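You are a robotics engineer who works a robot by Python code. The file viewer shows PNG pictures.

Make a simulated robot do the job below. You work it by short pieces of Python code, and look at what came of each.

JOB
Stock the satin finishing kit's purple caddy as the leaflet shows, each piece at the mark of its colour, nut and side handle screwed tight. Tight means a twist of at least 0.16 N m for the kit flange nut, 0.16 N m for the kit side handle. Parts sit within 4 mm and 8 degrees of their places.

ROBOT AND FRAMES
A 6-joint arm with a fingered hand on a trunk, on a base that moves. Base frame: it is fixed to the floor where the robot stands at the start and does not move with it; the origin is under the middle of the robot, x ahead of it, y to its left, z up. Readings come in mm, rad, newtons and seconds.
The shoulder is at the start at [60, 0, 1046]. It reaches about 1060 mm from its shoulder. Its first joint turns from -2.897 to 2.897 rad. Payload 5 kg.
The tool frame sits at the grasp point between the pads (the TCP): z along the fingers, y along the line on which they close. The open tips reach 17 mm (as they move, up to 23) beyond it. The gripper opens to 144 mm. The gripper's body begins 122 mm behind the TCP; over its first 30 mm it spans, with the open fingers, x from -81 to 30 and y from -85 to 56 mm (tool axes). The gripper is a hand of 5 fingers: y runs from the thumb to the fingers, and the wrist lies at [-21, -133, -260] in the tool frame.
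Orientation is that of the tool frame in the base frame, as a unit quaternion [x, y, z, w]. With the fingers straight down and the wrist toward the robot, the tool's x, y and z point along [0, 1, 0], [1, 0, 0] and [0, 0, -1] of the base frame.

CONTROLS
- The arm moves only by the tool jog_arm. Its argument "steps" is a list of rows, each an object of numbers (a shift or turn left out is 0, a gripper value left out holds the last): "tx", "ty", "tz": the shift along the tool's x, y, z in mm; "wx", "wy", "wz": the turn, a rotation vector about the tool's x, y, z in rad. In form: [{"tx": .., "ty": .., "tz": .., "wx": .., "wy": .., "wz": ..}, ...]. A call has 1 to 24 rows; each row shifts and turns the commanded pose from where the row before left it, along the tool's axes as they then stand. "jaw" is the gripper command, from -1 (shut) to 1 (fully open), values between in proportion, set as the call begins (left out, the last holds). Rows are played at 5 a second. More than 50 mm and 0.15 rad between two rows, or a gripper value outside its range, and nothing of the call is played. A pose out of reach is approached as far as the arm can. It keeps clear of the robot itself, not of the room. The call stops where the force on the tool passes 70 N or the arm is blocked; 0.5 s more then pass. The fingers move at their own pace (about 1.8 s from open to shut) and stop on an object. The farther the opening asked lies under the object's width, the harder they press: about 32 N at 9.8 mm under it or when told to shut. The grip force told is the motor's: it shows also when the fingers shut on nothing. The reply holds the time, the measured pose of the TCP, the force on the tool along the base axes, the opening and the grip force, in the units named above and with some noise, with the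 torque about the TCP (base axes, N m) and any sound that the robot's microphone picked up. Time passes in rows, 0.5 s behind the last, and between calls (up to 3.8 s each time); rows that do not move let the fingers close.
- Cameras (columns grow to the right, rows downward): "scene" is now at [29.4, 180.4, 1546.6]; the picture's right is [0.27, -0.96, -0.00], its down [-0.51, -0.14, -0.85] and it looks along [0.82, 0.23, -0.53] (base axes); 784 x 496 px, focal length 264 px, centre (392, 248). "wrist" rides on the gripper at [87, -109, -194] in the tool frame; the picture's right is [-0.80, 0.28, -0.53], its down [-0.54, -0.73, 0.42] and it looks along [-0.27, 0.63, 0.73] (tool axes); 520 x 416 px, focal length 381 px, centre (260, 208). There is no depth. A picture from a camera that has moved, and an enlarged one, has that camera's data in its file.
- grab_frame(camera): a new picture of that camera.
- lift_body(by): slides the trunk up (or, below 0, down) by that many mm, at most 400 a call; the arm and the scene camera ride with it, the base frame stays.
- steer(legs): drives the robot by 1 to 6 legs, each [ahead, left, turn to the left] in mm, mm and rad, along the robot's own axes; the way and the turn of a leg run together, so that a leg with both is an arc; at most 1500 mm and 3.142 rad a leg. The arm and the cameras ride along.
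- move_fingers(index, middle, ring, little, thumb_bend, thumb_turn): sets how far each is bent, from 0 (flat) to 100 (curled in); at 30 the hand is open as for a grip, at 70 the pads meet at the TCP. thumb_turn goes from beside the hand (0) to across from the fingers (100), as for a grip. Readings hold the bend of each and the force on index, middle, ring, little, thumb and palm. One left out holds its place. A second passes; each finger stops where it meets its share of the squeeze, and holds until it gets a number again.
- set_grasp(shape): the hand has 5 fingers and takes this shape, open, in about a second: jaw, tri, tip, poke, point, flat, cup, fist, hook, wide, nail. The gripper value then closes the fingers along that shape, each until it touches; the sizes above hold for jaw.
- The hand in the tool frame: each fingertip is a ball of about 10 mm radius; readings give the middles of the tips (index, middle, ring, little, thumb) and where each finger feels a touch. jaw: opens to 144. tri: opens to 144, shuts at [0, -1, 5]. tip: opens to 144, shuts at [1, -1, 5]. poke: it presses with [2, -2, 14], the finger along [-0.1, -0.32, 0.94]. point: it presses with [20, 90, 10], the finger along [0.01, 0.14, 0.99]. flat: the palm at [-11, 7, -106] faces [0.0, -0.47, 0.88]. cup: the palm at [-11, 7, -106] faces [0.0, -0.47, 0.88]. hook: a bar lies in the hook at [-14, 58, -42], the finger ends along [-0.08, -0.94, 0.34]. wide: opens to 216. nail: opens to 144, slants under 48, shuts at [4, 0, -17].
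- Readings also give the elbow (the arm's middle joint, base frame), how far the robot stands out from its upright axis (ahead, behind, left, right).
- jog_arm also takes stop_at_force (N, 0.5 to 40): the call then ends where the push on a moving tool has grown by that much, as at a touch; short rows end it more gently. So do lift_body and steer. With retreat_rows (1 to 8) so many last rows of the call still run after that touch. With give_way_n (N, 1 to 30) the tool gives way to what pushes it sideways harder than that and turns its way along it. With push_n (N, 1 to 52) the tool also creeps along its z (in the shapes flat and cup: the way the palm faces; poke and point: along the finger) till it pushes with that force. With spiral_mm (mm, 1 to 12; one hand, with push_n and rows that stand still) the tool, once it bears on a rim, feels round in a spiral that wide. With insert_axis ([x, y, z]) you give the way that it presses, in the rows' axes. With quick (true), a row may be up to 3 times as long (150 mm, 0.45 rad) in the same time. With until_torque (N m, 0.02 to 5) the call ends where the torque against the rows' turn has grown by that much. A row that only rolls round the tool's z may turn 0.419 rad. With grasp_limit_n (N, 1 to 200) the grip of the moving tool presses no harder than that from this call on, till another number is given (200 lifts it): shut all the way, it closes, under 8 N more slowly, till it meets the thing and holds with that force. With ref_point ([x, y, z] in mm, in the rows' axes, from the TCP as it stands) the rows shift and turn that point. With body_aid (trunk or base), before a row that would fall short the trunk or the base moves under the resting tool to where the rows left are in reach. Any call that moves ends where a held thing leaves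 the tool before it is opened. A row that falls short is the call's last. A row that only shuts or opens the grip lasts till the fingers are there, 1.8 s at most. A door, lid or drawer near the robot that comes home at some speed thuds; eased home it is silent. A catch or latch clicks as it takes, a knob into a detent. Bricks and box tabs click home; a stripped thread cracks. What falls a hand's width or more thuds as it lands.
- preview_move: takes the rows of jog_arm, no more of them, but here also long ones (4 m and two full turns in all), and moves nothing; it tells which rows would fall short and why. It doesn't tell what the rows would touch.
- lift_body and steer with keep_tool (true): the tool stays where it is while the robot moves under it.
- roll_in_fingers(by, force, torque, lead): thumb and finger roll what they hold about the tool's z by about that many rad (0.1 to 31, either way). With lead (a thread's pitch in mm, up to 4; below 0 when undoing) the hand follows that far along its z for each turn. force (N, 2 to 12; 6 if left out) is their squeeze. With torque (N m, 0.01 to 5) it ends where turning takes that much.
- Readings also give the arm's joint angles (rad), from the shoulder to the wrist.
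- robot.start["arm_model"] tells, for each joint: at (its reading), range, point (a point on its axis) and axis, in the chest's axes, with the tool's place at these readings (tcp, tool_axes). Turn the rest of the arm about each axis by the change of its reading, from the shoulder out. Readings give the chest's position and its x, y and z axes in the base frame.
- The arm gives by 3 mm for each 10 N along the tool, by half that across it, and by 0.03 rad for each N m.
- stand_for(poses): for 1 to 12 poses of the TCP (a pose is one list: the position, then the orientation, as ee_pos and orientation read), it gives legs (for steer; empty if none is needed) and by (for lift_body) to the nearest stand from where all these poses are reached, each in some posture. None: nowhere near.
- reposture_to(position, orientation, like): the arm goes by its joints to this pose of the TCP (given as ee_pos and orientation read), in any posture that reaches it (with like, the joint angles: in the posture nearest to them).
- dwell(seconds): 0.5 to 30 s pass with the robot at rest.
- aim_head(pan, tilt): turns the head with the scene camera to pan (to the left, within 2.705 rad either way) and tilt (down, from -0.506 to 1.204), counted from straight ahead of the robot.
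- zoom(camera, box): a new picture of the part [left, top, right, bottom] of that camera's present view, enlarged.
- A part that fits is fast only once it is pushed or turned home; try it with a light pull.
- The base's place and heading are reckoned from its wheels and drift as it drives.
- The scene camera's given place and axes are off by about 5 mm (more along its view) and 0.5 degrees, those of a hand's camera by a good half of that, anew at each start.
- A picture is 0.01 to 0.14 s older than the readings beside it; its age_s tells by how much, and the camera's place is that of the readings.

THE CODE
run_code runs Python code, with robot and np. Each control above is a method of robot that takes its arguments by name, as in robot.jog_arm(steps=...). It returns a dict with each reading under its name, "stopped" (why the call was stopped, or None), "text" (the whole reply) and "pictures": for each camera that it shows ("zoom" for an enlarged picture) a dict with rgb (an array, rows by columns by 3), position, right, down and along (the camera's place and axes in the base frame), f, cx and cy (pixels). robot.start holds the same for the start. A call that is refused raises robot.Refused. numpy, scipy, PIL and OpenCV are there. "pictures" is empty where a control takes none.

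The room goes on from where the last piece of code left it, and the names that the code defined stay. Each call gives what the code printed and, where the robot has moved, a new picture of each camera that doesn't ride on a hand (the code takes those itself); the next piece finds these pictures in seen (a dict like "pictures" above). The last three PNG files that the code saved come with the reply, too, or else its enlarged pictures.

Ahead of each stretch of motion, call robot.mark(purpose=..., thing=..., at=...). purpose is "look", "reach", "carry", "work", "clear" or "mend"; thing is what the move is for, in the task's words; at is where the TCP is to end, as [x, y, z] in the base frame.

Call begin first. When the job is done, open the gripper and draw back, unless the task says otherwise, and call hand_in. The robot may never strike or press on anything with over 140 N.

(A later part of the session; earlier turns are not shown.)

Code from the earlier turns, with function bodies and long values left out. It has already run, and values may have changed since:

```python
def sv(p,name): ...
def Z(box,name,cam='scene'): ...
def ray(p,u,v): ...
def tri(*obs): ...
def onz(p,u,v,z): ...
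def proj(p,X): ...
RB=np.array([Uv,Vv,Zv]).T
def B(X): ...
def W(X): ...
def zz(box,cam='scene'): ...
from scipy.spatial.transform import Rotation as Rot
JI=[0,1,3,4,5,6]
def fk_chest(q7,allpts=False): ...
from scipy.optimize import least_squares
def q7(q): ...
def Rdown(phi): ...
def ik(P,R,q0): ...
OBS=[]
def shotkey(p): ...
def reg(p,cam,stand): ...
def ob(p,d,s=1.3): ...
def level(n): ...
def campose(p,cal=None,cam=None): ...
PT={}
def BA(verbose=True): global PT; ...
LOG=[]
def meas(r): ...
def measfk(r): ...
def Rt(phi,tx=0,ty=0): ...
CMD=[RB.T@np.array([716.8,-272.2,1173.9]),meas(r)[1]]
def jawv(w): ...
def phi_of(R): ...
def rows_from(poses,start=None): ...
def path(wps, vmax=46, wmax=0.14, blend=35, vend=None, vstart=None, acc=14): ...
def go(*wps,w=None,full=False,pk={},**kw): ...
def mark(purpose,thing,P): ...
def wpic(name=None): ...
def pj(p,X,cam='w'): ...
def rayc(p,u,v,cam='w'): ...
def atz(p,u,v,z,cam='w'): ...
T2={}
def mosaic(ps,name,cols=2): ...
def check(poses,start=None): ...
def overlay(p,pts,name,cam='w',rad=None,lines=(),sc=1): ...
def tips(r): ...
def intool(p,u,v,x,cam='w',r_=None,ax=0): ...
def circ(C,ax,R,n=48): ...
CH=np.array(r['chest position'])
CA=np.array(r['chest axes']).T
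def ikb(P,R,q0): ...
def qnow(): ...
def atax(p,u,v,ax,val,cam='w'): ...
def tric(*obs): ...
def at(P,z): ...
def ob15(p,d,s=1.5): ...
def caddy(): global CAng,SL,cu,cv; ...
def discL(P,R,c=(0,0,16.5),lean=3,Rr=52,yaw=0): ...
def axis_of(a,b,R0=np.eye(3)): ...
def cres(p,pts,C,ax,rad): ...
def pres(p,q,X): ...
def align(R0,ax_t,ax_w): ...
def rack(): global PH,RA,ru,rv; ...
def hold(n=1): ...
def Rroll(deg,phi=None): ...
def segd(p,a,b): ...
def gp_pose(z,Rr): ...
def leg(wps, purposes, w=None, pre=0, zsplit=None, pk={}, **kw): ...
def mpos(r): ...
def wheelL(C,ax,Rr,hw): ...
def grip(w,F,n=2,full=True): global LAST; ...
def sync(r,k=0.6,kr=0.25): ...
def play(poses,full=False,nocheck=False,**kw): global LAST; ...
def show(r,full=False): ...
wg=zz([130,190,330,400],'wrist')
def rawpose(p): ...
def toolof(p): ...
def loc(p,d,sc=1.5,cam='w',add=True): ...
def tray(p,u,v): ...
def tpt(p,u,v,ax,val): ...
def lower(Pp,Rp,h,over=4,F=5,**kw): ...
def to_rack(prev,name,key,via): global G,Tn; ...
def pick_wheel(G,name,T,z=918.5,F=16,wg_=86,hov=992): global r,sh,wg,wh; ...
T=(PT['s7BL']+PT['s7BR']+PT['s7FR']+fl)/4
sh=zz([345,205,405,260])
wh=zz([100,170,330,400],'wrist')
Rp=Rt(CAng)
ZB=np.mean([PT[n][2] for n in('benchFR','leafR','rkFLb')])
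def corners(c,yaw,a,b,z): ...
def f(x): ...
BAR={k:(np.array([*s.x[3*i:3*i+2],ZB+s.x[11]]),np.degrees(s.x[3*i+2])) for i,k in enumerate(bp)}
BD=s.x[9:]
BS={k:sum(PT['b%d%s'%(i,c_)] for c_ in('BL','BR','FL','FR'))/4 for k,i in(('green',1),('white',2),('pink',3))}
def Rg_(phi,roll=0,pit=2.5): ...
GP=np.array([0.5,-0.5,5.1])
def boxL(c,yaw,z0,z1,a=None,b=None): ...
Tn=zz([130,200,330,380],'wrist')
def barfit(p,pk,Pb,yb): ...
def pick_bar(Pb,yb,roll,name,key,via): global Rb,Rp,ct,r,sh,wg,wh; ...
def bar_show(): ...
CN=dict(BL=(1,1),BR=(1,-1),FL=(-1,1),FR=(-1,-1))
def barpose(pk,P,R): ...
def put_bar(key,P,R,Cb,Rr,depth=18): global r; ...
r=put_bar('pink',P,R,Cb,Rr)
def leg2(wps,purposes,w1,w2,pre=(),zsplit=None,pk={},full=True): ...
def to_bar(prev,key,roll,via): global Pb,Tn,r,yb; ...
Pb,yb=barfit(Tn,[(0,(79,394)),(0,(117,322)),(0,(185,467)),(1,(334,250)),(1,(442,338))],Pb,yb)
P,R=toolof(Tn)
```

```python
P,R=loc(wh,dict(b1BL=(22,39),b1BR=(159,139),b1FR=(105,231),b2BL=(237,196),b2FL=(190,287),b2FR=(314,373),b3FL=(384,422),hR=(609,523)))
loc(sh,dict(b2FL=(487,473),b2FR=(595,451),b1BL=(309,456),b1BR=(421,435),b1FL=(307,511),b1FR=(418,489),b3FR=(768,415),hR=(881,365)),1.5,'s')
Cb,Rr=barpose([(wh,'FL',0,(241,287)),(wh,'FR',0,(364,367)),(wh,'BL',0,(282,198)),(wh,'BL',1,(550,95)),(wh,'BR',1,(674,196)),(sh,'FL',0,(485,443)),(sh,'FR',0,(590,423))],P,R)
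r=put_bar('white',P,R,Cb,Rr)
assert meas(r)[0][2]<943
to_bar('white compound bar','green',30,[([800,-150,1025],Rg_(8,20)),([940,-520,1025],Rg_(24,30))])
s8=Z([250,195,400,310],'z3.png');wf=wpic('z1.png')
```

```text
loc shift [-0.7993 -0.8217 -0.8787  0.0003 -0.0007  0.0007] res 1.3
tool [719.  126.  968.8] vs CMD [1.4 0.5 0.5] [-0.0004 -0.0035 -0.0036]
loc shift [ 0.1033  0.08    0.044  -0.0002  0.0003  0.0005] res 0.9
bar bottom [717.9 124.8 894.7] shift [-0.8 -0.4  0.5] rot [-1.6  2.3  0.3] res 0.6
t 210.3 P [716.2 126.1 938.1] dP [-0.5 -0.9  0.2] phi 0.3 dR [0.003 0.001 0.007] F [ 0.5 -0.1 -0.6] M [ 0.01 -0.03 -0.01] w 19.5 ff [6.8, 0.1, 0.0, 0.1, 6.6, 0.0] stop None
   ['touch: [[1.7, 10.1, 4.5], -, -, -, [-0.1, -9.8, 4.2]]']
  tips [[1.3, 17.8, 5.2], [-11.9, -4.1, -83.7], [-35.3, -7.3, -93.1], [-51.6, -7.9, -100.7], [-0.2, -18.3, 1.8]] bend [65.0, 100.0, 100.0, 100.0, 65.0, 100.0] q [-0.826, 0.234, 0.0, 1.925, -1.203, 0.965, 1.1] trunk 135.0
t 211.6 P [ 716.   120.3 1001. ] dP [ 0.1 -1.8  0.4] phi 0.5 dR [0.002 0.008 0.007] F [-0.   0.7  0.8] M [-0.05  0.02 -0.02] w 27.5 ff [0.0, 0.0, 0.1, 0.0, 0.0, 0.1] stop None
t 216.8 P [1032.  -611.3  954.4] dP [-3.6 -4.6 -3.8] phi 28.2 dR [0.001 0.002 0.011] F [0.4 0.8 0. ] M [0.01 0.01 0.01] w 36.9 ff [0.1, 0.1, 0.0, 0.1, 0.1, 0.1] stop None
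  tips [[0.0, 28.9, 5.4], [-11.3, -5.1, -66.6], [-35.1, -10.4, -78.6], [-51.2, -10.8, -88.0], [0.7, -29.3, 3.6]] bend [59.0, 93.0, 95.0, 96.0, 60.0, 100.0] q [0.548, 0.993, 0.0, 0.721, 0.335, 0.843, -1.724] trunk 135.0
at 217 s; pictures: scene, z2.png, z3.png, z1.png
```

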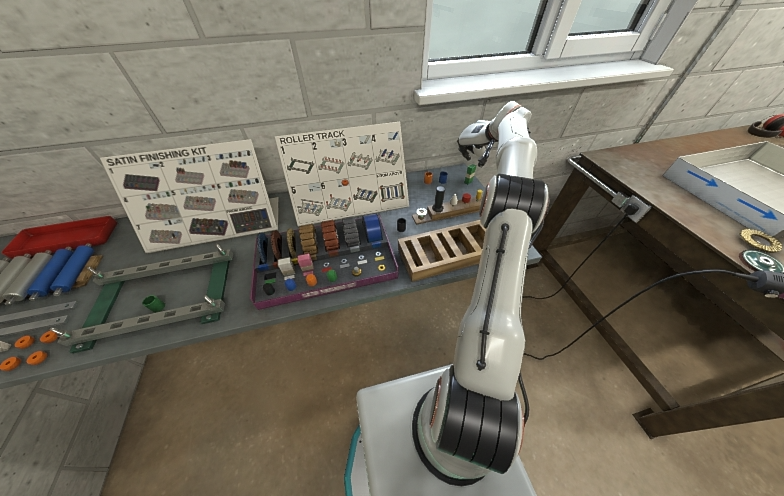

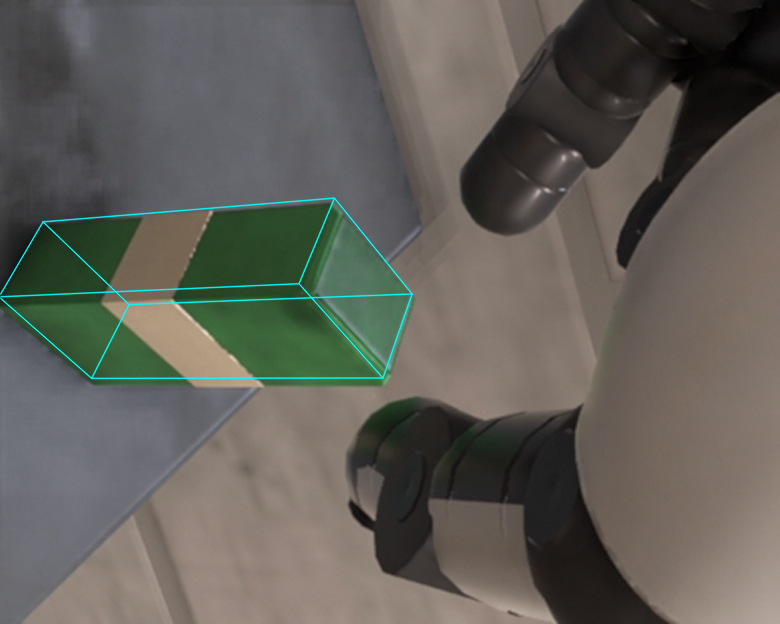

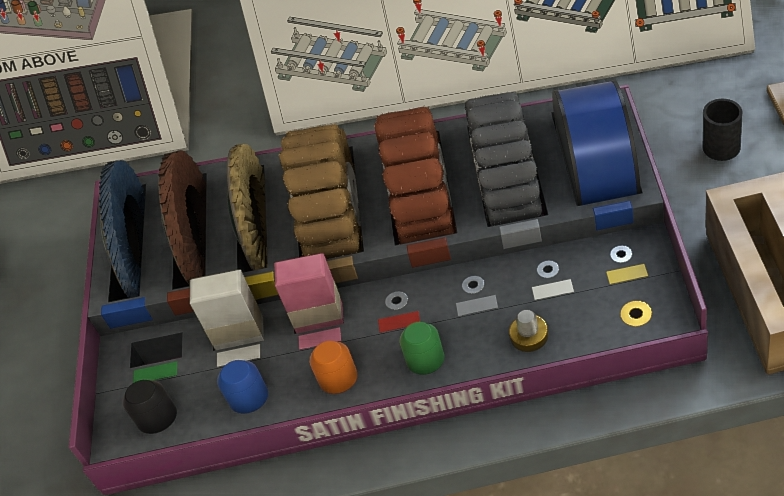

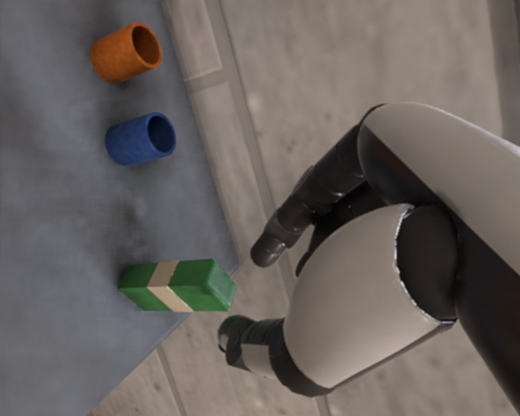

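```python
Tsl3=zz([70,10,230,180],'wrist');reg(Tsl3,'w',1)
Pb,yb=barfit(Tn,[(0,(42,224)),(0,(88,385)),(1,(335,200)),(1,(415,297)),(1,(388,386))],Pb,yb)
def setcmd(P,R,kr=.5): CMD[0]=np.array(P,float).copy();CMD[1]=CMD[1]@Rot.from_rotvec(kr*Rot.from_matrix(CMD[1].T@R).as_rotvec()).as_matrix()
P,R=toolof(Tn);print(P-CMD[0],Rot.from_matrix(CMD[1].T@R).as_rotvec());setcmd(P,R,.7)
pick_bar(Pb,yb,30,'green compound bar','green',[([950,-570,1058],Rg_(24,30)),([785,0,1062],Rg_(3,30))])
bar_show()
```

```text
bar shift [-0.2 -0.9 -0.4] 0.8
[-0.67009838 -1.24646038 -0.60351613] [0.00021882 0.00231881 0.00857043]
t 218.6 P [1032.6 -607.2  920.3] dP [-2.7  0.4 -1.9] phi 28.5 dR [ 0.001 -0.    -0.003] F [ 0.1 -0.5  0.5] M [ 0.02  0.01 -0.02] w 36.9 ff [0.1, 0.0, 0.1, 0.0, 0.0, 0.0] stop None
t 220.1 P [1032.6 -607.3  920.1] dP [-2.8  0.3 -2.1] phi 28.5 dR [ 0.001 -0.    -0.003] F [ 0.6  0.5 -0.7] M [ 0.    0.01 -0.01] w 19.0 ff [7.2, 0.0, 0.1, 0.0, 7.3, 0.1] stop None
   ['mean force: [0.02, -0.04, 0.04]', 'touch: [[1.2, 9.7, 5.4], -, -, -, [1.7, -10.1, 3.5]]']
  tips [[0.7, 17.2, 5.1], [-12.1, -5.7, -77.8], [-34.7, -9.1, -89.1], [-50.9, -8.7, -97.2], [0.1, -18.9, 3.3]] bend [66.0, 98.0, 100.0, 100.0, 65.0, 100.0] q [0.543, 1.011, 0.0, 0.77, 0.387, 0.778, -1.759] trunk 135.0
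t 223.9 P [ 845.  -218.1 1057.4] dP [-3.9  2.6 -3.1] phi 12.5 dR [-0.002 -0.001 -0.002] F [ 0.4  1.  -0.1] M [-0.04 -0.01 -0.02] w 19.0 ff [7.1, 0.0, 0.0, 0.1, 7.2, 0.0] stop None
   ['touch: [[0.9, 9.4, 5.3], -, -, -, [0.9, -9.9, 4.1]]']
  tips [[0.7, 17.2, 5.1], [-11.8, -3.3, -83.3], [-35.0, -7.1, -92.8], [-52.0, -7.8, -99.6], [0.1, -18.9, 3.3]] bend [66.0, 100.0, 100.0, 100.0, 65.0, 100.0] q [-0.126, 0.042, 0.0, 1.892, -0.871, 0.623, 0.063] trunk 135.0
t 226.8 P [712.9 185.1 967.2] dP [-5.3  1.3 -0.8] phi 1.3 dR [ 0.002 -0.006  0.001] F [ 0.6 -0.7 -1. ] M [-0.03  0.01  0.  ] w 19.0 ff [7.0, 0.0, 0.0, 0.0, 6.9, 0.0] stop None
   ['touch: [[0.9, 9.5, 5.6], -, -, -, [0.8, -10.4, 3.8]]']
  tips [[0.7, 17.2, 5.1], [-11.8, -3.3, -83.3], [-35.0, -7.1, -92.8], [-52.0, -7.8, -99.6], [0.1, -18.9, 3.3]] bend [66.0, 100.0, 100.0, 100.0, 65.0, 100.0] q [-0.974, 0.492, 0.0, 1.52, -1.33, 1.47, 0.71] trunk 135.0
{'b1BL': [202.0, 123.0], 'b1BR': [294.0, 221.0], 'b1FL': [152.0, 215.0], 'b1FR': [250.0, 311.0], 'b2BL': [344.0, 274.0], 'b2BR': [419.0, 353.0], 'b2FL': [307.0, 362.0], 'b2FR': [385.0, 439.0], 'b3BL': [459.0, 398.0], 'b3BR': [521.0, 463.0], 'b3FL': [429.0, 483.0], 'b3FR': [494.0, 545.0]}
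at 227 s; pictures: scene, z3.png, z2.png
```

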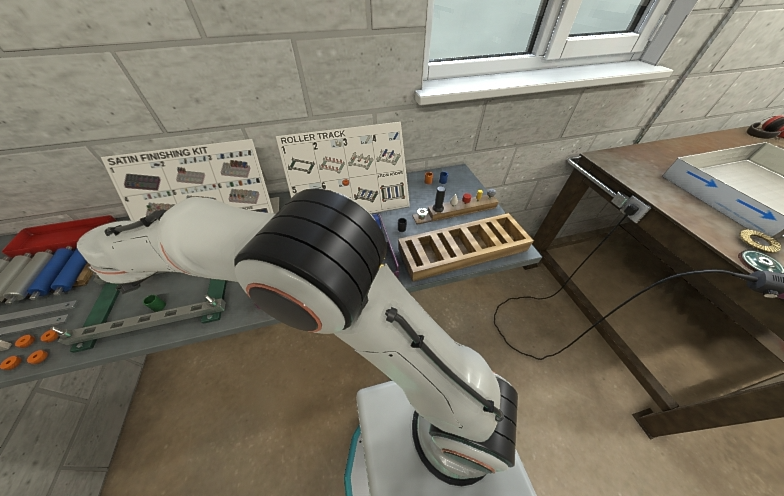

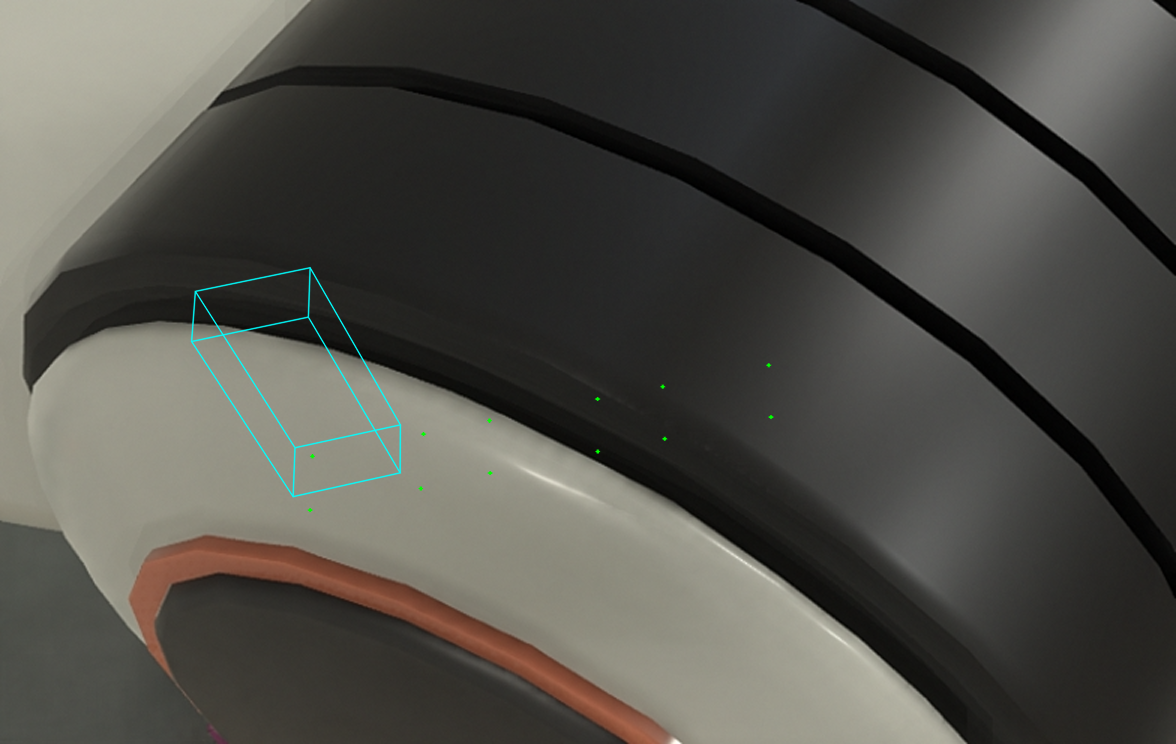

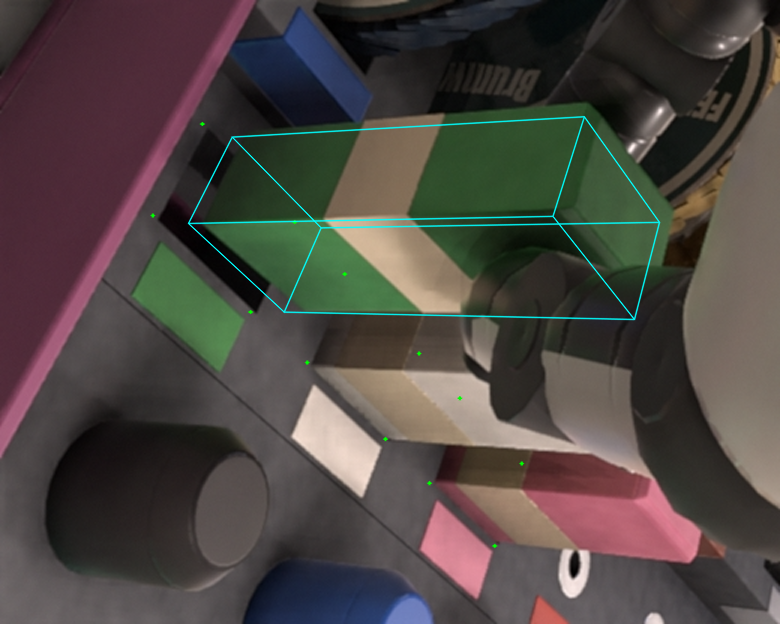

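```python
P,R=loc(wh,dict(b1BL=(208,124),b1FL=(159,215),b1FR=(256,311),b2FL=(313,362),b3FL=(435,483),hR=(574,570),pegK=(230,511)))
def barpose(pk,P,R,z0=1.2):
    C0=P+R@GP+[0,0,8-77.5]
    def f(x):
        Rr=Rot.from_rotvec(x[3:6]).as_matrix();out=[]
        for p,n,top,q in pk: out.append(pres(p,np.array(q)/1.5,C0+x[:3]+Rr@[CN[n][0]*BD[1]/2,CN[n][1]*BD[0]/2,BD[2]*top]))
        return np.r_[np.concatenate(out),x[3:6]*8,(x[2]-z0)*.5]
    s=least_squares(f,np.zeros(6));print('bar bottom',(C0+s.x[:3]).round(1),'shift',s.x[:3].round(1),'rot',np.degrees(s.x[3:]).round(1),'res',np.abs(s.fun).max().round(1))
    return C0+s.x[:3],Rot.from_rotvec(s.x[3:]).as_matrix()
Cb,Rr=barpose([(wh,'FL',0,(199,222)),(wh,'FR',0,(293,311)),(wh,'BL',0,(238,136)),(wh,'BL',1,(588,101)),(wh,'BR',1,(672,210))],P,R);print(BS['green'])
r=put_bar('green',P,R,Cb,Rr,16)
wi=zz([110,230,300,400],'wrist');sv(wi,'z1.png')
for n in ['ptYtop','ptYst','ptRtop','ptWtip','ptGc','ptGst','handTop','nut','hR','hG','hW','hY','hH','stud']: print(n,PT[n].round(1))
sp=Z([405,175,505,230],'z2.png');reg(sp,'s',1)
```

```text
loc shift [-2.5146 -0.6266  3.4719 -0.0022  0.0011 -0.0018] res 6.9
tool [716.8 184.8 963.8] vs CMD [ 1.8  0.2 -3.7] [ 0.0013 -0.006  -0.0013]
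bar bottom [716.9 182.  891.4] shift [ 0.3 -0.6  1.7] rot [-1.4  1.2  1. ] res 0.6
[717.900926   181.71725572 881.78145419]
t 228.2 P [712.6 183.3 954.6] dP [-4.1  0.2 16.4] phi 0.7 dR [ 0.001  0.006 -0.002] F [0.3 0.2 0.4] M [0.02 0.03 0.02] w 19.0 ff [7.4, 0.0, 0.1, 0.0, 7.4, 0.0] stop stopped in row 3: the force on the tool changed by as much as was asked; the commanded pose now lies on the row's line, as far along as the tool got
   ['touch: [[1.6, 10.5, 4.3], -, -, -, [0.4, -10.8, 4.5]]']
  tips [[0.7, 17.2, 5.1], [-11.8, -3.3, -83.3], [-35.0, -7.1, -92.8], [-52.0, -7.8, -99.6], [0.1, -18.9, 3.3]] bend [66.0, 100.0, 100.0, 100.0, 65.0, 100.0] q [-0.976, 0.489, 0.0, 1.559, -1.33, 1.431, 0.78] trunk 135.0
ptYtop [ 876.1 -560.7  925.8]
ptYst [ 875.1 -560.9  880.6]
ptRtop [ 875.1 -510.8  916.3]
ptWtip [ 873.1 -460.4  934.7]
ptGc [ 876.3 -610.3  910.3]
ptGst [ 876.7 -611.1  880.7]
handTop [ 872.4 -400.4  969.8]
nut [ 870.7 -338.7  883.6]
hR [718.8  19.4 881.8]
hG [719.  -34.7 881.8]
hW [719.  -88.6 881.8]
hY [ 719.3 -142.6  881.8]
hH [ 664.2 -141.   881.8]
stud [663.9 -65.9 904.6]
at 228 s; pictures: scene, z1.png, z2.png
```

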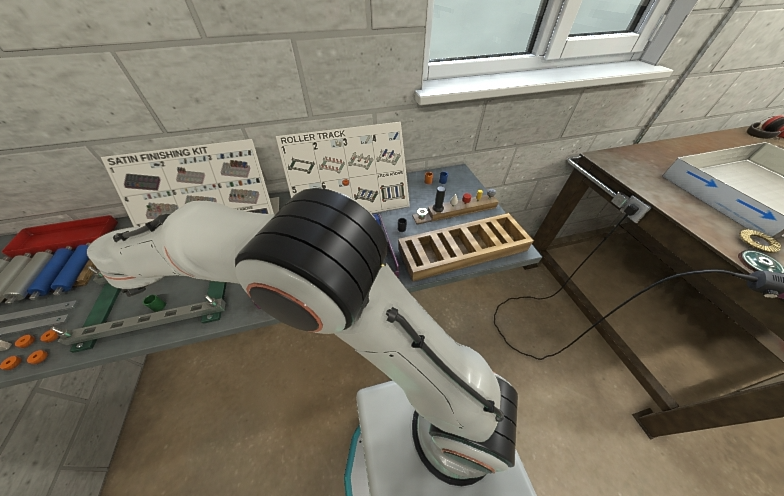

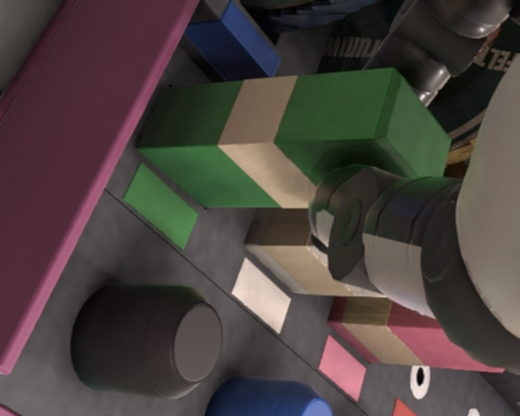

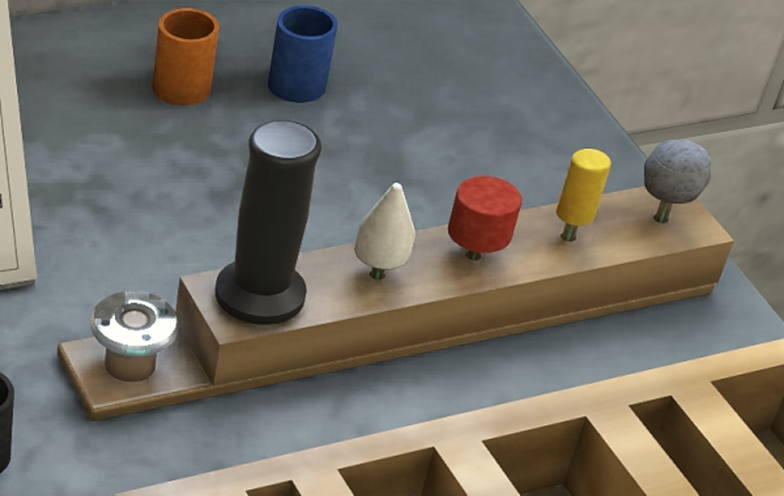

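```python
k=shotkey(wh);OBS[:]=[o for o in OBS if not(shotkey(o[0])==k and o[1]=='pegK')]
P_,R_=loc(wh,{});Cb_,Rr_=barpose([(wh,'FL',0,(199,222)),(wh,'FR',0,(293,311)),(wh,'BL',0,(238,136)),(wh,'BL',1,(588,101)),(wh,'BR',1,(672,210))],P_,R_)
wi=zz([110,230,300,400],'wrist');reg(wi,'w',1);wz=zz([130,250,210,330],'wrist')
pts=['b1BL','b1BR','b1FL','b1FR','b2FL','b3FL','hR']
overlay(wi,[PT[n] for n in pts],'z1.png',sc=1.5);overlay(wz,[PT[n] for n in pts],'z2.png',sc=1.5);print({n:(pj(wi,PT[n])*1.5).round().tolist() for n in pts})
```

```text
loc shift [-1.2134  0.4682  0.4135  0.0021 -0.0007 -0.0013] res 2.8
tool [715.1 186.1 965.9] vs CMD [-1.6  2.9 11.3] [ 0.0059 -0.0158 -0.0224]
bar bottom [715.2 183.4 893.5] shift [ 0.4 -0.5  1.7] rot [-1.2  1.2  1.2] res 0.6
{'b1BL': [244.0, 122.0], 'b1BR': [339.0, 221.0], 'b1FL': [197.0, 216.0], 'b1FR': [298.0, 313.0], 'b2FL': [356.0, 364.0], 'b3FL': [481.0, 485.0], 'hR': [624.0, 563.0]}
at 228 s; pictures: z1.png, z2.png
```

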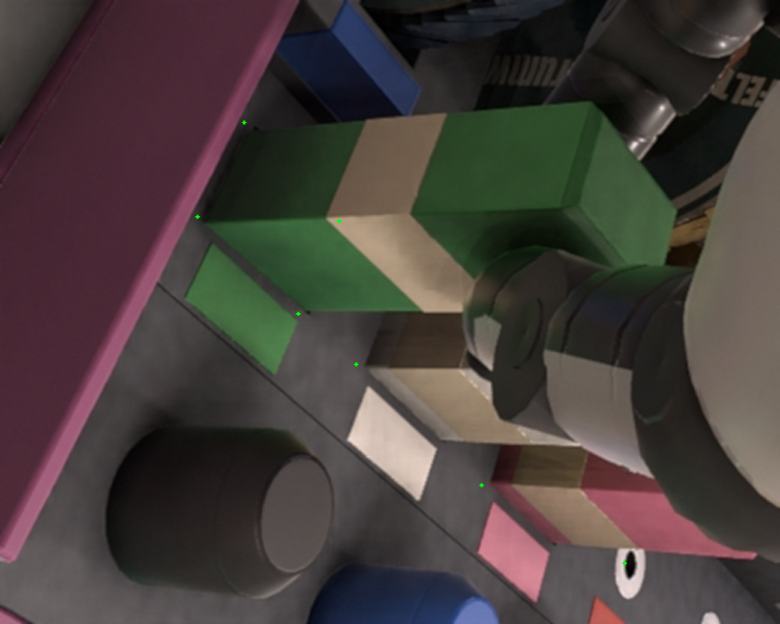

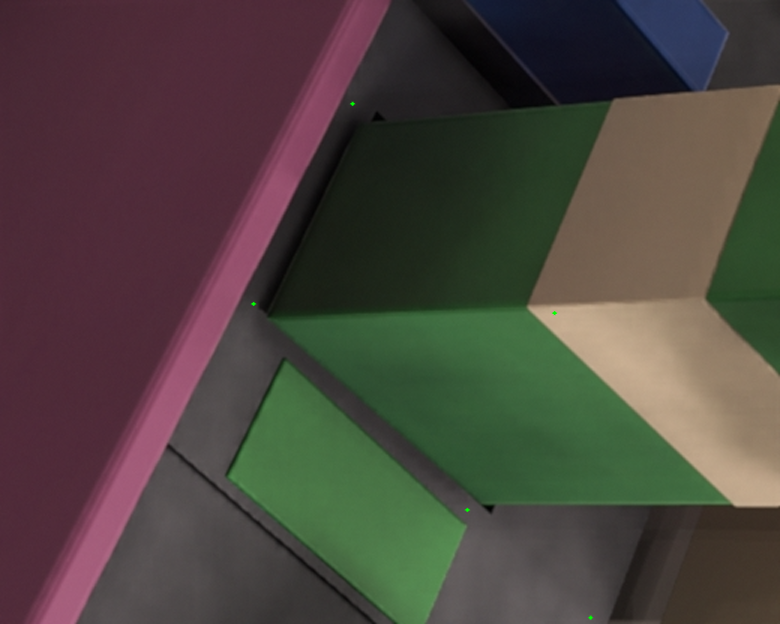

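```python
P,R=loc(wi,dict(b2FL=(367,364),b3FL=(491,484),b1FR=(309,315),b1BL=(257,127)),add=False)
sl={n:atz(wz,u/1.5,v/1.5,881.8) for n,(u,v) in dict(BL=(378,113),FR=(492,513)).items()}
bb={n:atz(wz,u/1.5,v/1.5,881.8) for n,(u,v) in dict(FL=(269,317),FR=(486,505),BL=(356,126)).items()}
print(sl,PT['b1BL'],PT['b1FR'],bb)
dv=(sl['BL']+sl['FR'])/2-(bb['BL']+bb['FR'])/2;e=bb['FL']-bb['FR'];print(dv,'yaw',np.degrees(np.arctan2(-e[0],e[1])))
```

```text
loc shift [-1.7069 -0.8073 -1.4209 -0.0003 -0.001   0.0006] res 1.1
tool [713.5 186.1 954.4] vs CMD [-3.1  3.  -0.2] [ 0.0004  0.0079 -0.0026]
{'BL': array([728.3, 198.5, 881.8]), 'FR': array([707. , 165.1, 881.8])} [728.58575939 198.68772027 881.80647608] [707.00223055 165.072988   881.7733623 ] {'FL': array([706. , 199.2, 881.8]), 'FR': array([707.1, 166.2, 881.8]), 'BL': array([725.6, 200.1, 881.8])}
[ 1.3  -1.35  0.  ] yaw 1.9091524329964156
at 228 s; pictures: none, as the robot has not moved
```

```python
setcmd(P,R,0.3);P,R=CMD[0].copy(),CMD[1].copy()
Cb=(bb['BL']+bb['FR'])/2;D=Rot.from_rotvec([0,0,np.radians(-1.7)]).as_matrix();Pn=Cb+[1.5,-1.3,0]+D@(P-Cb)
r=play([(P+[0,0,2.5],R),(Pn+[0,0,2.5],D@R),(Pn+[0,0,-3],D@R),(Pn+[0,0,-16],D@R)],stop_at_force=3,full=True)
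wi=zz([110,230,300,400],'wrist');sv(wi,'z1.png')
```

```text
t 229.9 P [714.6 181.8 938.6] dP [-0.6 -3.   0.2] phi -0.8 dR [-0.     0.004 -0.004] F [-0.3  0.5 -1. ] M [ 0.01 -0.02  0.02] w 19.0 ff [7.5, 0.0, 0.1, 0.1, 7.3, 0.0] stop None
   ['touch: [[0.8, 10.2, 4.7], -, -, -, [1.1, -10.0, 3.8]]']
  tips [[0.7, 17.2, 5.1], [-11.8, -3.3, -83.3], [-35.0, -7.1, -92.8], [-52.0, -7.8, -99.6], [0.1, -18.9, 3.3]] bend [66.0, 100.0, 100.0, 100.0, 65.0, 100.0] q [-0.969, 0.52, 0.0, 1.553, -1.332, 1.429, 0.813] trunk 135.0
at 230 s; pictures: scene, z1.png
```

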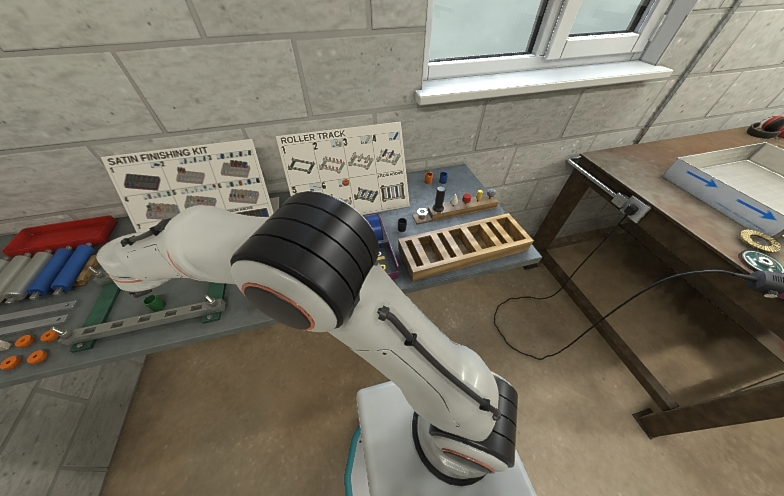

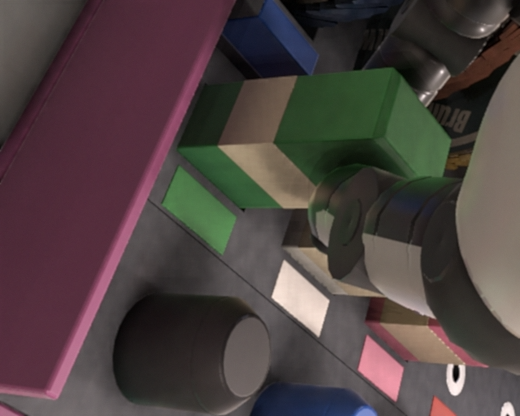

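```python
loc(sp,dict(nut=(134,318),blkBL=(179,278),blkFL=(218,343),blkFR=(733,241),handTop=(285,140),ptWtip=(396,184),ptYtop=(592,160),ptRtop=(489,193),ptGc=(678,171.5),leafR=(34,281)),1,'s')
def wid(p,q1,q2,X,cam):
    R,t=campose(p,cam=cam);a=rayc(p,*q1,cam)[1];b=rayc(p,*q2,cam)[1];return round(float(np.linalg.norm(a-b)*np.linalg.norm(X-t)),1)
print('stem',wid(sp,(563,232),(576,234),PT['ptYst'],'s'),wid(T2['b'],(305,247),(318,256),PT['ptYst'],'w'))
print('red d',wid(sp,(457,190),(521,197),PT['ptRtop'],'s'),wid(T2['b'],(206,172),(270,200),PT['ptRtop'],'w'),'yel d',wid(sp,(573,157),(611,162),PT['ptYtop'],'s'),'ball',wid(sp,(644,170),(712,173),PT['ptGc'],'s'),wid(T2['b'],(409,232),(480,231),PT['ptGc'],'w'),'white',wid(sp,(355,238),(416,243),PT['ptWtip'],'s'))
def zon(p,q,XY,rad,cam):
    # height at which the ray meets the vertical cylinder of radius rad round XY (near side)
    o,d=rayc(p,*q,cam);a=d[:2]@d[:2];b=2*(o[:2]-XY[:2])@d[:2];c=(o[:2]-XY[:2])@(o[:2]-XY[:2])-rad**2;t=(-b-np.sqrt(max(b*b-4*a*c,0)))/2/a;return round(o[2]+t*d[2],1)
print('red bottom',zon(sp,(480,252),PT['ptRtop'],13.5,'s'),'yel bottom',zon(sp,(575,226),PT['ptYtop'],8,'s'),'white bottom',zon(sp,(384,270),PT['ptWtip'],11,'s'),'white widest',zon(sp,(385,241),PT['ptWtip'],0,'s'))
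h1=zz([235,360,295,408],'wrist');sv(h1,'z1.png');h2=Z([440,188,500,215],'z2.png')
```

```text
loc shift [ 0.31    0.2745  0.777  -0.0001  0.0003 -0.0005] res 1.8
stem 6.1 6.6
red d 29.0 26.4 yel d 17.1 ball 30.4 30.5 white 27.3
red bottom 893.7 yel bottom 893.6 white bottom 893.2 white widest 901.5
at 230 s; pictures: z1.png, z2.png
```

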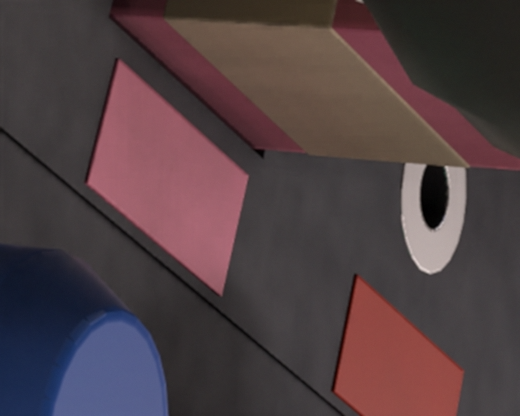

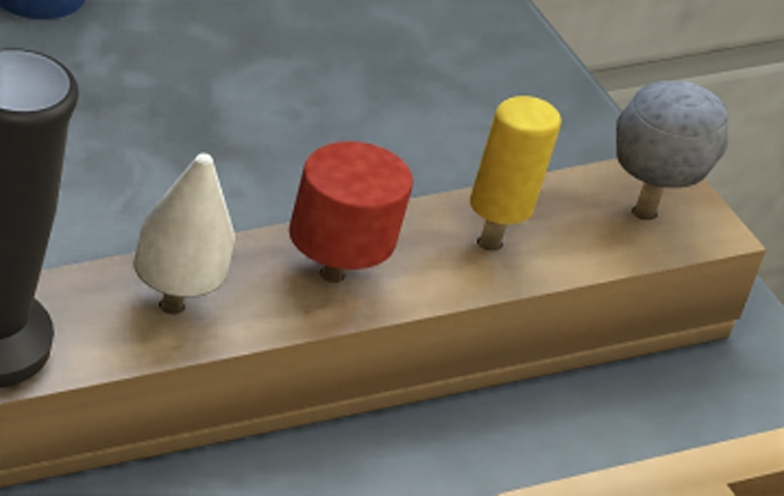

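```python
SC=campose(s8,cam='s')[1]
def armpts(q):
    p,R,pts=fk_chest(q7(q),True);f=lambda x:RB.T@(CH+CA@x)
    return [f(pts[1]),f(pts[3]),f(pts[4]),f(pts[5]),f(pts[6]),f(p+R@[-15,-25,-110])]
def segseg(a,b,c,d):
    t=np.linspace(0,1,40)[:,None];A_=a+t*(b-a);return min(segd(p,c,d) for p in A_)
def viewclr(q,X):
    a=armpts(q);return [round(segseg(a[i],a[i+1],SC,X)-r_) for i,r_ in enumerate((65,70,55,48,45))]
for t,X in ((192.1,BS['pink']),(208.5,BS['white']),(226.8,BS['green']),(151.0,PT['hY'])):
    r_=[x[0] for x in LOG if x[0]['t']==t][0];print(t,viewclr(np.array(r_['joint angles'])[JI],X))
for n in ['hR','hG','hW','hY']:
    for ph in (-90,-70,-55,55,70,90,110,125):
        q,e=ikb(at(PT[n],945),Rg_(ph),[-.4,0.1,2,-1,1.2,1.3] if ph<0 else [0,0.1,2,.3,1.2,-2]);print(n,ph,q.round(2),round(e),viewclr(q,PT[n]))
```

```text
192.1 [69, 11, 17, 57, 55]
208.5 [27, -15, 3, 87, 67]
226.8 [-28, -50, 17, 134, 84]
151.0 [52, 42, 72, 147, 138]
hR -90 [-0.66  0.48  1.54 -1.15  1.93  1.72] 0 [-14, -16, 57, 144, 61]
hR -70 [-0.69  0.35  1.73 -1.15  1.65  1.65] 0 [-4, -15, 34, 117, 52]
hR -55 [-0.7   0.25  1.86 -1.15  1.43  1.58] 0 [10, -14, 17, 94, 46]
hR 55 [-0.2   0.07  2.09  0.67  0.73 -1.58] 0 [73, 65, 89, 106, 62]
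hR 70 [-0.16  0.16  1.99  0.6   0.97 -1.88] 0 [75, 70, 105, 128, 69]
hR 90 [-0.14  0.28  1.82  0.44  1.28 -2.2 ] 0 [77, 74, 124, 153, 77]
hR 110 [-0.16  0.41  1.64  0.23  1.58 -2.5 ] 0 [74, 76, 137, 172, 83]
hR 125 [-0.19  0.5   1.5   0.06  1.8  -2.73] 0 [69, 74, 140, 183, 87]
hG -90 [-0.59  0.39  1.67 -1.14  1.83  1.73] 0 [-7, -9, 55, 135, 58]
hG -70 [-0.61  0.27  1.84 -1.15  1.56  1.65] 0 [5, -9, 30, 107, 49]
hG -55 [-0.61  0.17  1.97 -1.15  1.34  1.57] 0 [20, -9, 15, 84, 43]
hG 55 [-0.07  0.05  2.11  0.66  0.82 -1.72] 0 [71, 66, 94, 114, 64]
hG 70 [-0.04  0.15  2.    0.57  1.06 -2.  ] 0 [73, 69, 111, 135, 71]
hG 90 [-0.03  0.27  1.83  0.39  1.36 -2.3 ] 0 [74, 74, 130, 159, 78]
hG 110 [-0.06  0.4   1.66  0.18  1.64 -2.6 ] 0 [71, 77, 141, 176, 84]
hG 125 [-0.09  0.49  1.53 -0.    1.85 -2.83] 0 [65, 74, 144, 186, 87]
hW -90 [-0.5   0.32  1.77 -1.14  1.74  1.72] 0 [-2, -4, 52, 128, 55]
hW -70 [-0.52  0.2   1.94 -1.15  1.47  1.64] 0 [13, -5, 27, 98, 47]
hW -55 [-0.51  0.1   2.06 -1.15  1.25  1.55] 0 [29, -5, 14, 76, 42]
hW 55 [ 0.06  0.05  2.11  0.63  0.92 -1.85] 0 [69, 64, 100, 123, 67]
hW 70 [ 0.08  0.15  2.    0.52  1.15 -2.1 ] 0 [71, 68, 117, 143, 73]
hW 90 [ 0.07  0.28  1.83  0.33  1.44 -2.4 ] 0 [71, 74, 135, 165, 80]
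hW 110 [ 0.04  0.4   1.66  0.11  1.71 -2.7 ] 0 [66, 76, 145, 181, 86]
hW 125 [-0.    0.48  1.54 -0.07  1.91 -2.93] 0 [60, 74, 147, 189, 88]
hY -90 [-0.4   0.26  1.85 -1.14  1.65  1.71] 0 [1, -1, 50, 121, 53]
hY -70 [-0.41  0.14  2.01 -1.15  1.38  1.61] 0 [19, -2, 25, 91, 45]
hY -55 [-0.39  0.04  2.13 -1.15  1.15  1.52] 0 [35, -2, 15, 69, 41]
hY 55 [ 0.18  0.07  2.09  0.59  1.02 -1.97] 0 [65, 61, 107, 132, 70]
hY 70 [ 0.2   0.17  1.97  0.47  1.24 -2.21] 0 [67, 67, 123, 151, 76]
hY 90 [ 0.18  0.3   1.8   0.27  1.52 -2.5 ] 0 [66, 74, 140, 171, 83]
hY 110 [ 0.13  0.41  1.64  0.04  1.79 -2.8 ] 0 [60, 76, 149, 185, 87]
hY 125 [ 0.08  0.48  1.53 -0.14  1.95 -3.  ] 4 [52, 71, 148, 191, 89]
at 230 s; pictures: none, as the robot has not moved
```

```python
PTS={'white':(PT['ptWtip'],899.8,27.3,'hW'),'yellow':(PT['ptYtop'],915,17.1,'hY'),'grey':(PT['ptGc'],910.3,30.4,'hG'),'red':(PT['ptRtop'],908,29,'hR')}
X,zc,dia,hole=PTS['white'];Rb=Rg_(15);Gb=at(X,zc)-Rb@GP;P0,R0=CMD[0].copy(),CMD[1].copy()
pre=[(P0+[-1,0,1],R0),(P0+[-2.5,0,8],R0)]
r=leg2([(P0+[-2.5,0,70],R0),([790,-200,1025],Rg_(5,5)),(at(Gb,1015)+[-10,0,0],Rb),(at(Gb,950),Rb)],[('clear','green compound bar',at(P0,1005)),('reach','white mounted point',Gb)],28,46,pre=pre,zsplit=995,pk=dict(blend=45,vstart=15))
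Tn=zz([110,200,330,400],'wrist');reg(Tn,'w',1)
pts=['blkBL','blkFL','ptWtip','handTop','ptRtop','ptYtop','nut']
overlay(Tn,[PT[n] for n in pts],'z2.png',lines=[circ(at(X,zc),[0,0,1],dia/2)],sc=1.5);print({n:(pj(Tn,PT[n])*1.5).round().tolist() for n in pts})
s8=Z([250,195,400,310],'z3.png');wf=wpic('z1.png')
```

```text
t 231.2 P [ 712.7  174.8 1002.1] dP [-0.9 -5.1  0.1] phi -0.6 dR [-0.005  0.01  -0.005] F [-0.2 -0.7 -1.2] M [0.01 0.01 0.  ] w 30.5 ff [0.1, 0.0, 0.0, 0.0, 0.0, 0.0] stop None
t 235.7 P [ 874.9 -463.5  951. ] dP [ 1.4 -2.7  1. ] phi 15.1 dR [ 0.001  0.003 -0.003] F [-0.  -0.1 -0.2] M [-0.03  0.02  0.  ] w 48.1 ff [0.1, 0.0, 0.0, 0.0, 0.0, 0.0] stop None
  tips [[0.3, 33.2, 4.9], [-13.6, -5.1, -66.9], [-34.5, -9.8, -79.9], [-51.7, -12.1, -87.9], [0.3, -34.5, 3.0]] bend [57.0, 93.0, 95.0, 96.0, 56.0, 100.0] q [0.565, 0.527, 0.0, 1.452, 0.478, 0.937, -1.511] trunk 135.0
{'blkBL': [137.0, 45.0], 'blkFL': [-19.0, 176.0], 'ptWtip': [464.0, 302.0], 'handTop': [325.0, 16.0], 'ptRtop': [588.0, 478.0], 'ptYtop': [775.0, 621.0], 'nut': [-39.0, 3.0]}
at 236 s; pictures: scene, z2.png, z3.png, z1.png
```

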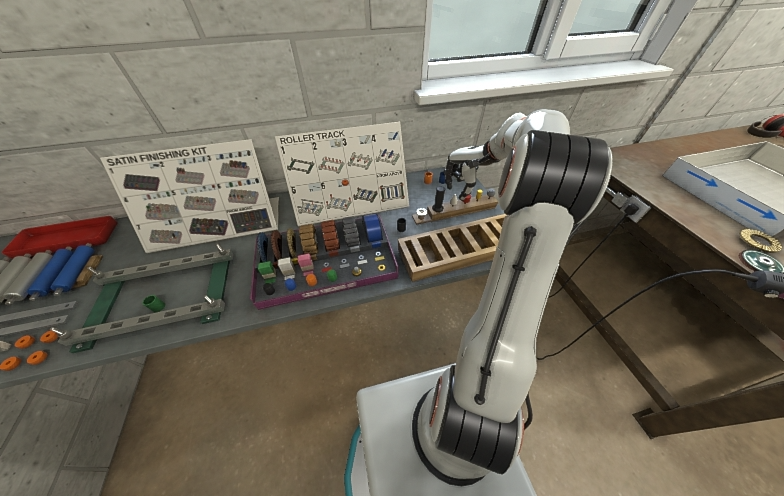

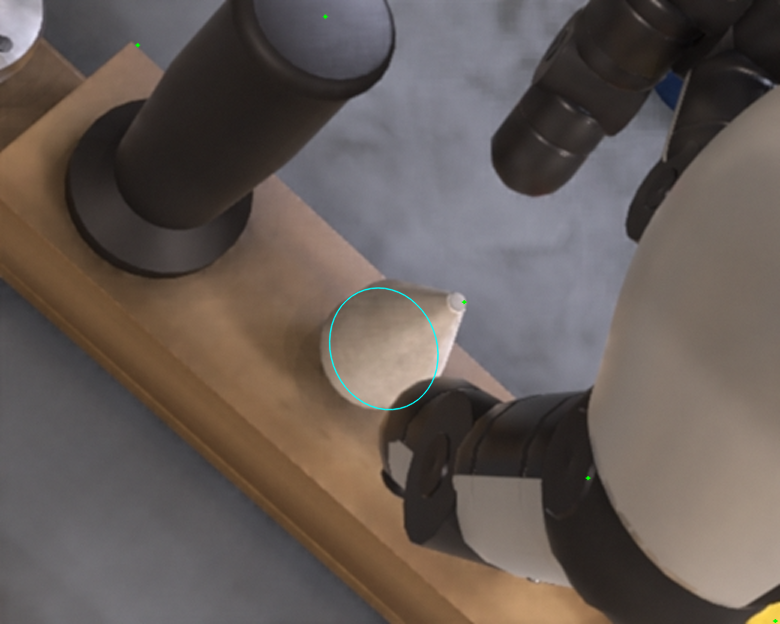

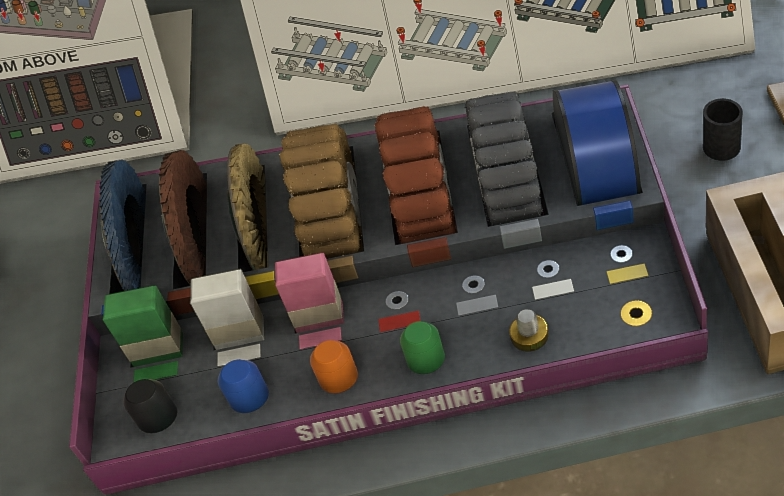

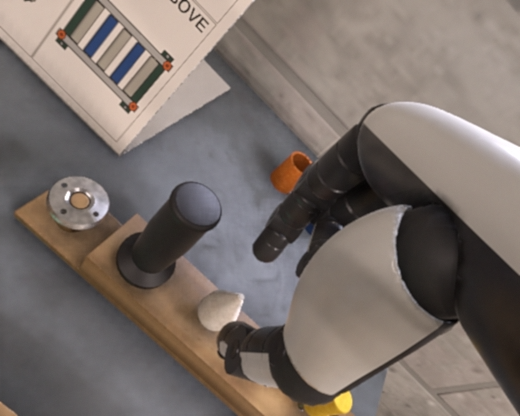

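```python
Tnut=zz([10,160,150,272],'wrist');Tw=Tn
P,R=loc(Tn,dict(blkBL=(131,41),ptWtip=(456,301)));setcmd(P,R)
SLEN=853.8
def pick_point(key,phi_pick,phi_put,X,F=8,name=None):
    global wg,wh,sh,r,Rp,T
    _,zc,dia,hole=PTS[key];Rb=Rg_(phi_pick);Gb=at(X,zc)-Rb@GP
    r=go((Gb,Rb),stop_at_force=3,pk=dict(vmax=25,wmax=.06));assert not r['stopped']
    r=grip(dia-13,F);assert r['finger forces'][4]>3
    wg=zz([170,240,300,350],'wrist');reg(wg,'w',1)
    Rp=Rg_(phi_put);T=at(PT[hole],881.8+8+zc-SLEN)-Rp@GP
    r=leg([(Gb+[0,0,60],Rb),([790,Gb[1]+25,1000],Rg_(phi_pick+12)),([715,(Gb[1]+T[1])/2+30,1005],Rg_((phi_pick+phi_put)/2+12)),(at(T,985),Rp),(T,Rp)],[('carry',key+' mounted point',T-[0,0,25])],pk=dict(blend=36,vstart=5,acc=10),full=True)
    point_pics(hole)
def point_pics(hole):
    global wh,wh2,sh
    wh=zz([130,220,330,390],'wrist');reg(wh,'w',1);c_=pj(wpic(),PT[hole]+[0,0,6]);wh2=zz([c_[0]-40,c_[1]-36,c_[0]+50,c_[1]+36],'wrist')
    c_=pj(seen['scene'],PT[hole]+[0,0,15],'s');sh=zz([c_[0]-33,c_[1]-21,c_[0]+33,c_[1]+21]);reg(sh,'s',1)
    pts=['hR','hG','hW','hY','hH','stud']
    overlay(wh,[PT[n] for n in pts],'z1.png',sc=1.5);overlay(wh2,[],'z2.png',sc=1.5);overlay(sh,[],'z3.png','s',sc=1.5)
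    print({n:(pj(wh,PT[n])*1.5).round().tolist() for n in pts})
pick_point('white',15,97,PT['ptWtip'])
```

```text
loc shift [ 1.2401  0.3596  0.5351 -0.0004  0.0005 -0.0007] res 0.8
tool [ 876.6 -462.4  949.4] vs CMD [ 2.3 -0.  -1.2] [-0.0016  0.0036 -0.0049]
t 237.9 P [ 871.6 -462.   903.6] dP [-1.9 -1.2 -1.3] phi 15.1 dR [-0.     0.006 -0.003] F [ 0.   0.  -0.4] M [ 0.02  0.02 -0.06] w 48.1 ff [0.0, 0.0, 0.0, 0.0, 0.0, 0.0] stop None
t 239.2 P [ 871.7 -462.1  903.8] dP [-1.8 -1.3 -1.1] phi 15.1 dR [-0.     0.006 -0.003] F [ 0.3 -0.   0. ] M [-0.   -0.03  0.  ] w 23.5 ff [6.2, 0.0, 0.0, 0.0, 5.8, 0.0] stop None
   ['mean force: [-0.16, 0.23, -0.03]', 'touch: [[0.6, 11.1, 4.3], -, -, -, [0.6, -14.9, 3.9]]']
  tips [[1.1, 18.8, 5.1], [-12.3, -3.5, -73.4], [-35.7, -10.7, -83.9], [-51.2, -10.8, -92.3], [0.0, -22.5, 4.3]] bend [64.0, 96.0, 98.0, 99.0, 63.0, 100.0] q [0.569, 0.569, 0.0, 1.504, 0.569, 0.857, -1.583] trunk 135.0
t 243.7 P [717.8 -89.6 940.4] dP [-1.7 -1.3 -0.5] phi 96.9 dR [-0.     0.001  0.002] F [-0.1  0.3 -0.6] M [0.05 0.01 0.02] w 21.7 ff [6.4, 0.1, 0.0, 0.1, 6.2, 0.0] stop None
   ['touch: [[1.0, 10.9, 4.6], -, -, -, [1.7, -14.1, 3.9]]']
  tips [[1.2, 19.0, 5.4], [-12.4, -3.0, -83.3], [-36.0, -6.2, -93.7], [-53.6, -8.6, -100.0], [0.0, -22.5, 4.3]] bend [64.0, 100.0, 100.0, 100.0, 63.0, 100.0] q [0.065, 0.326, 0.0, 1.773, 0.265, 1.527, -2.508] trunk 135.0
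{'hR': [518.0, -24.0], 'hG': [434.0, 134.0], 'hW': [329.0, 333.0], 'hY': [191.0, 594.0], 'hH': [-74.0, 404.0], 'stud': [208.0, 35.0]}
at 244 s; pictures: scene, z1.png, z2.png, z3.png
```

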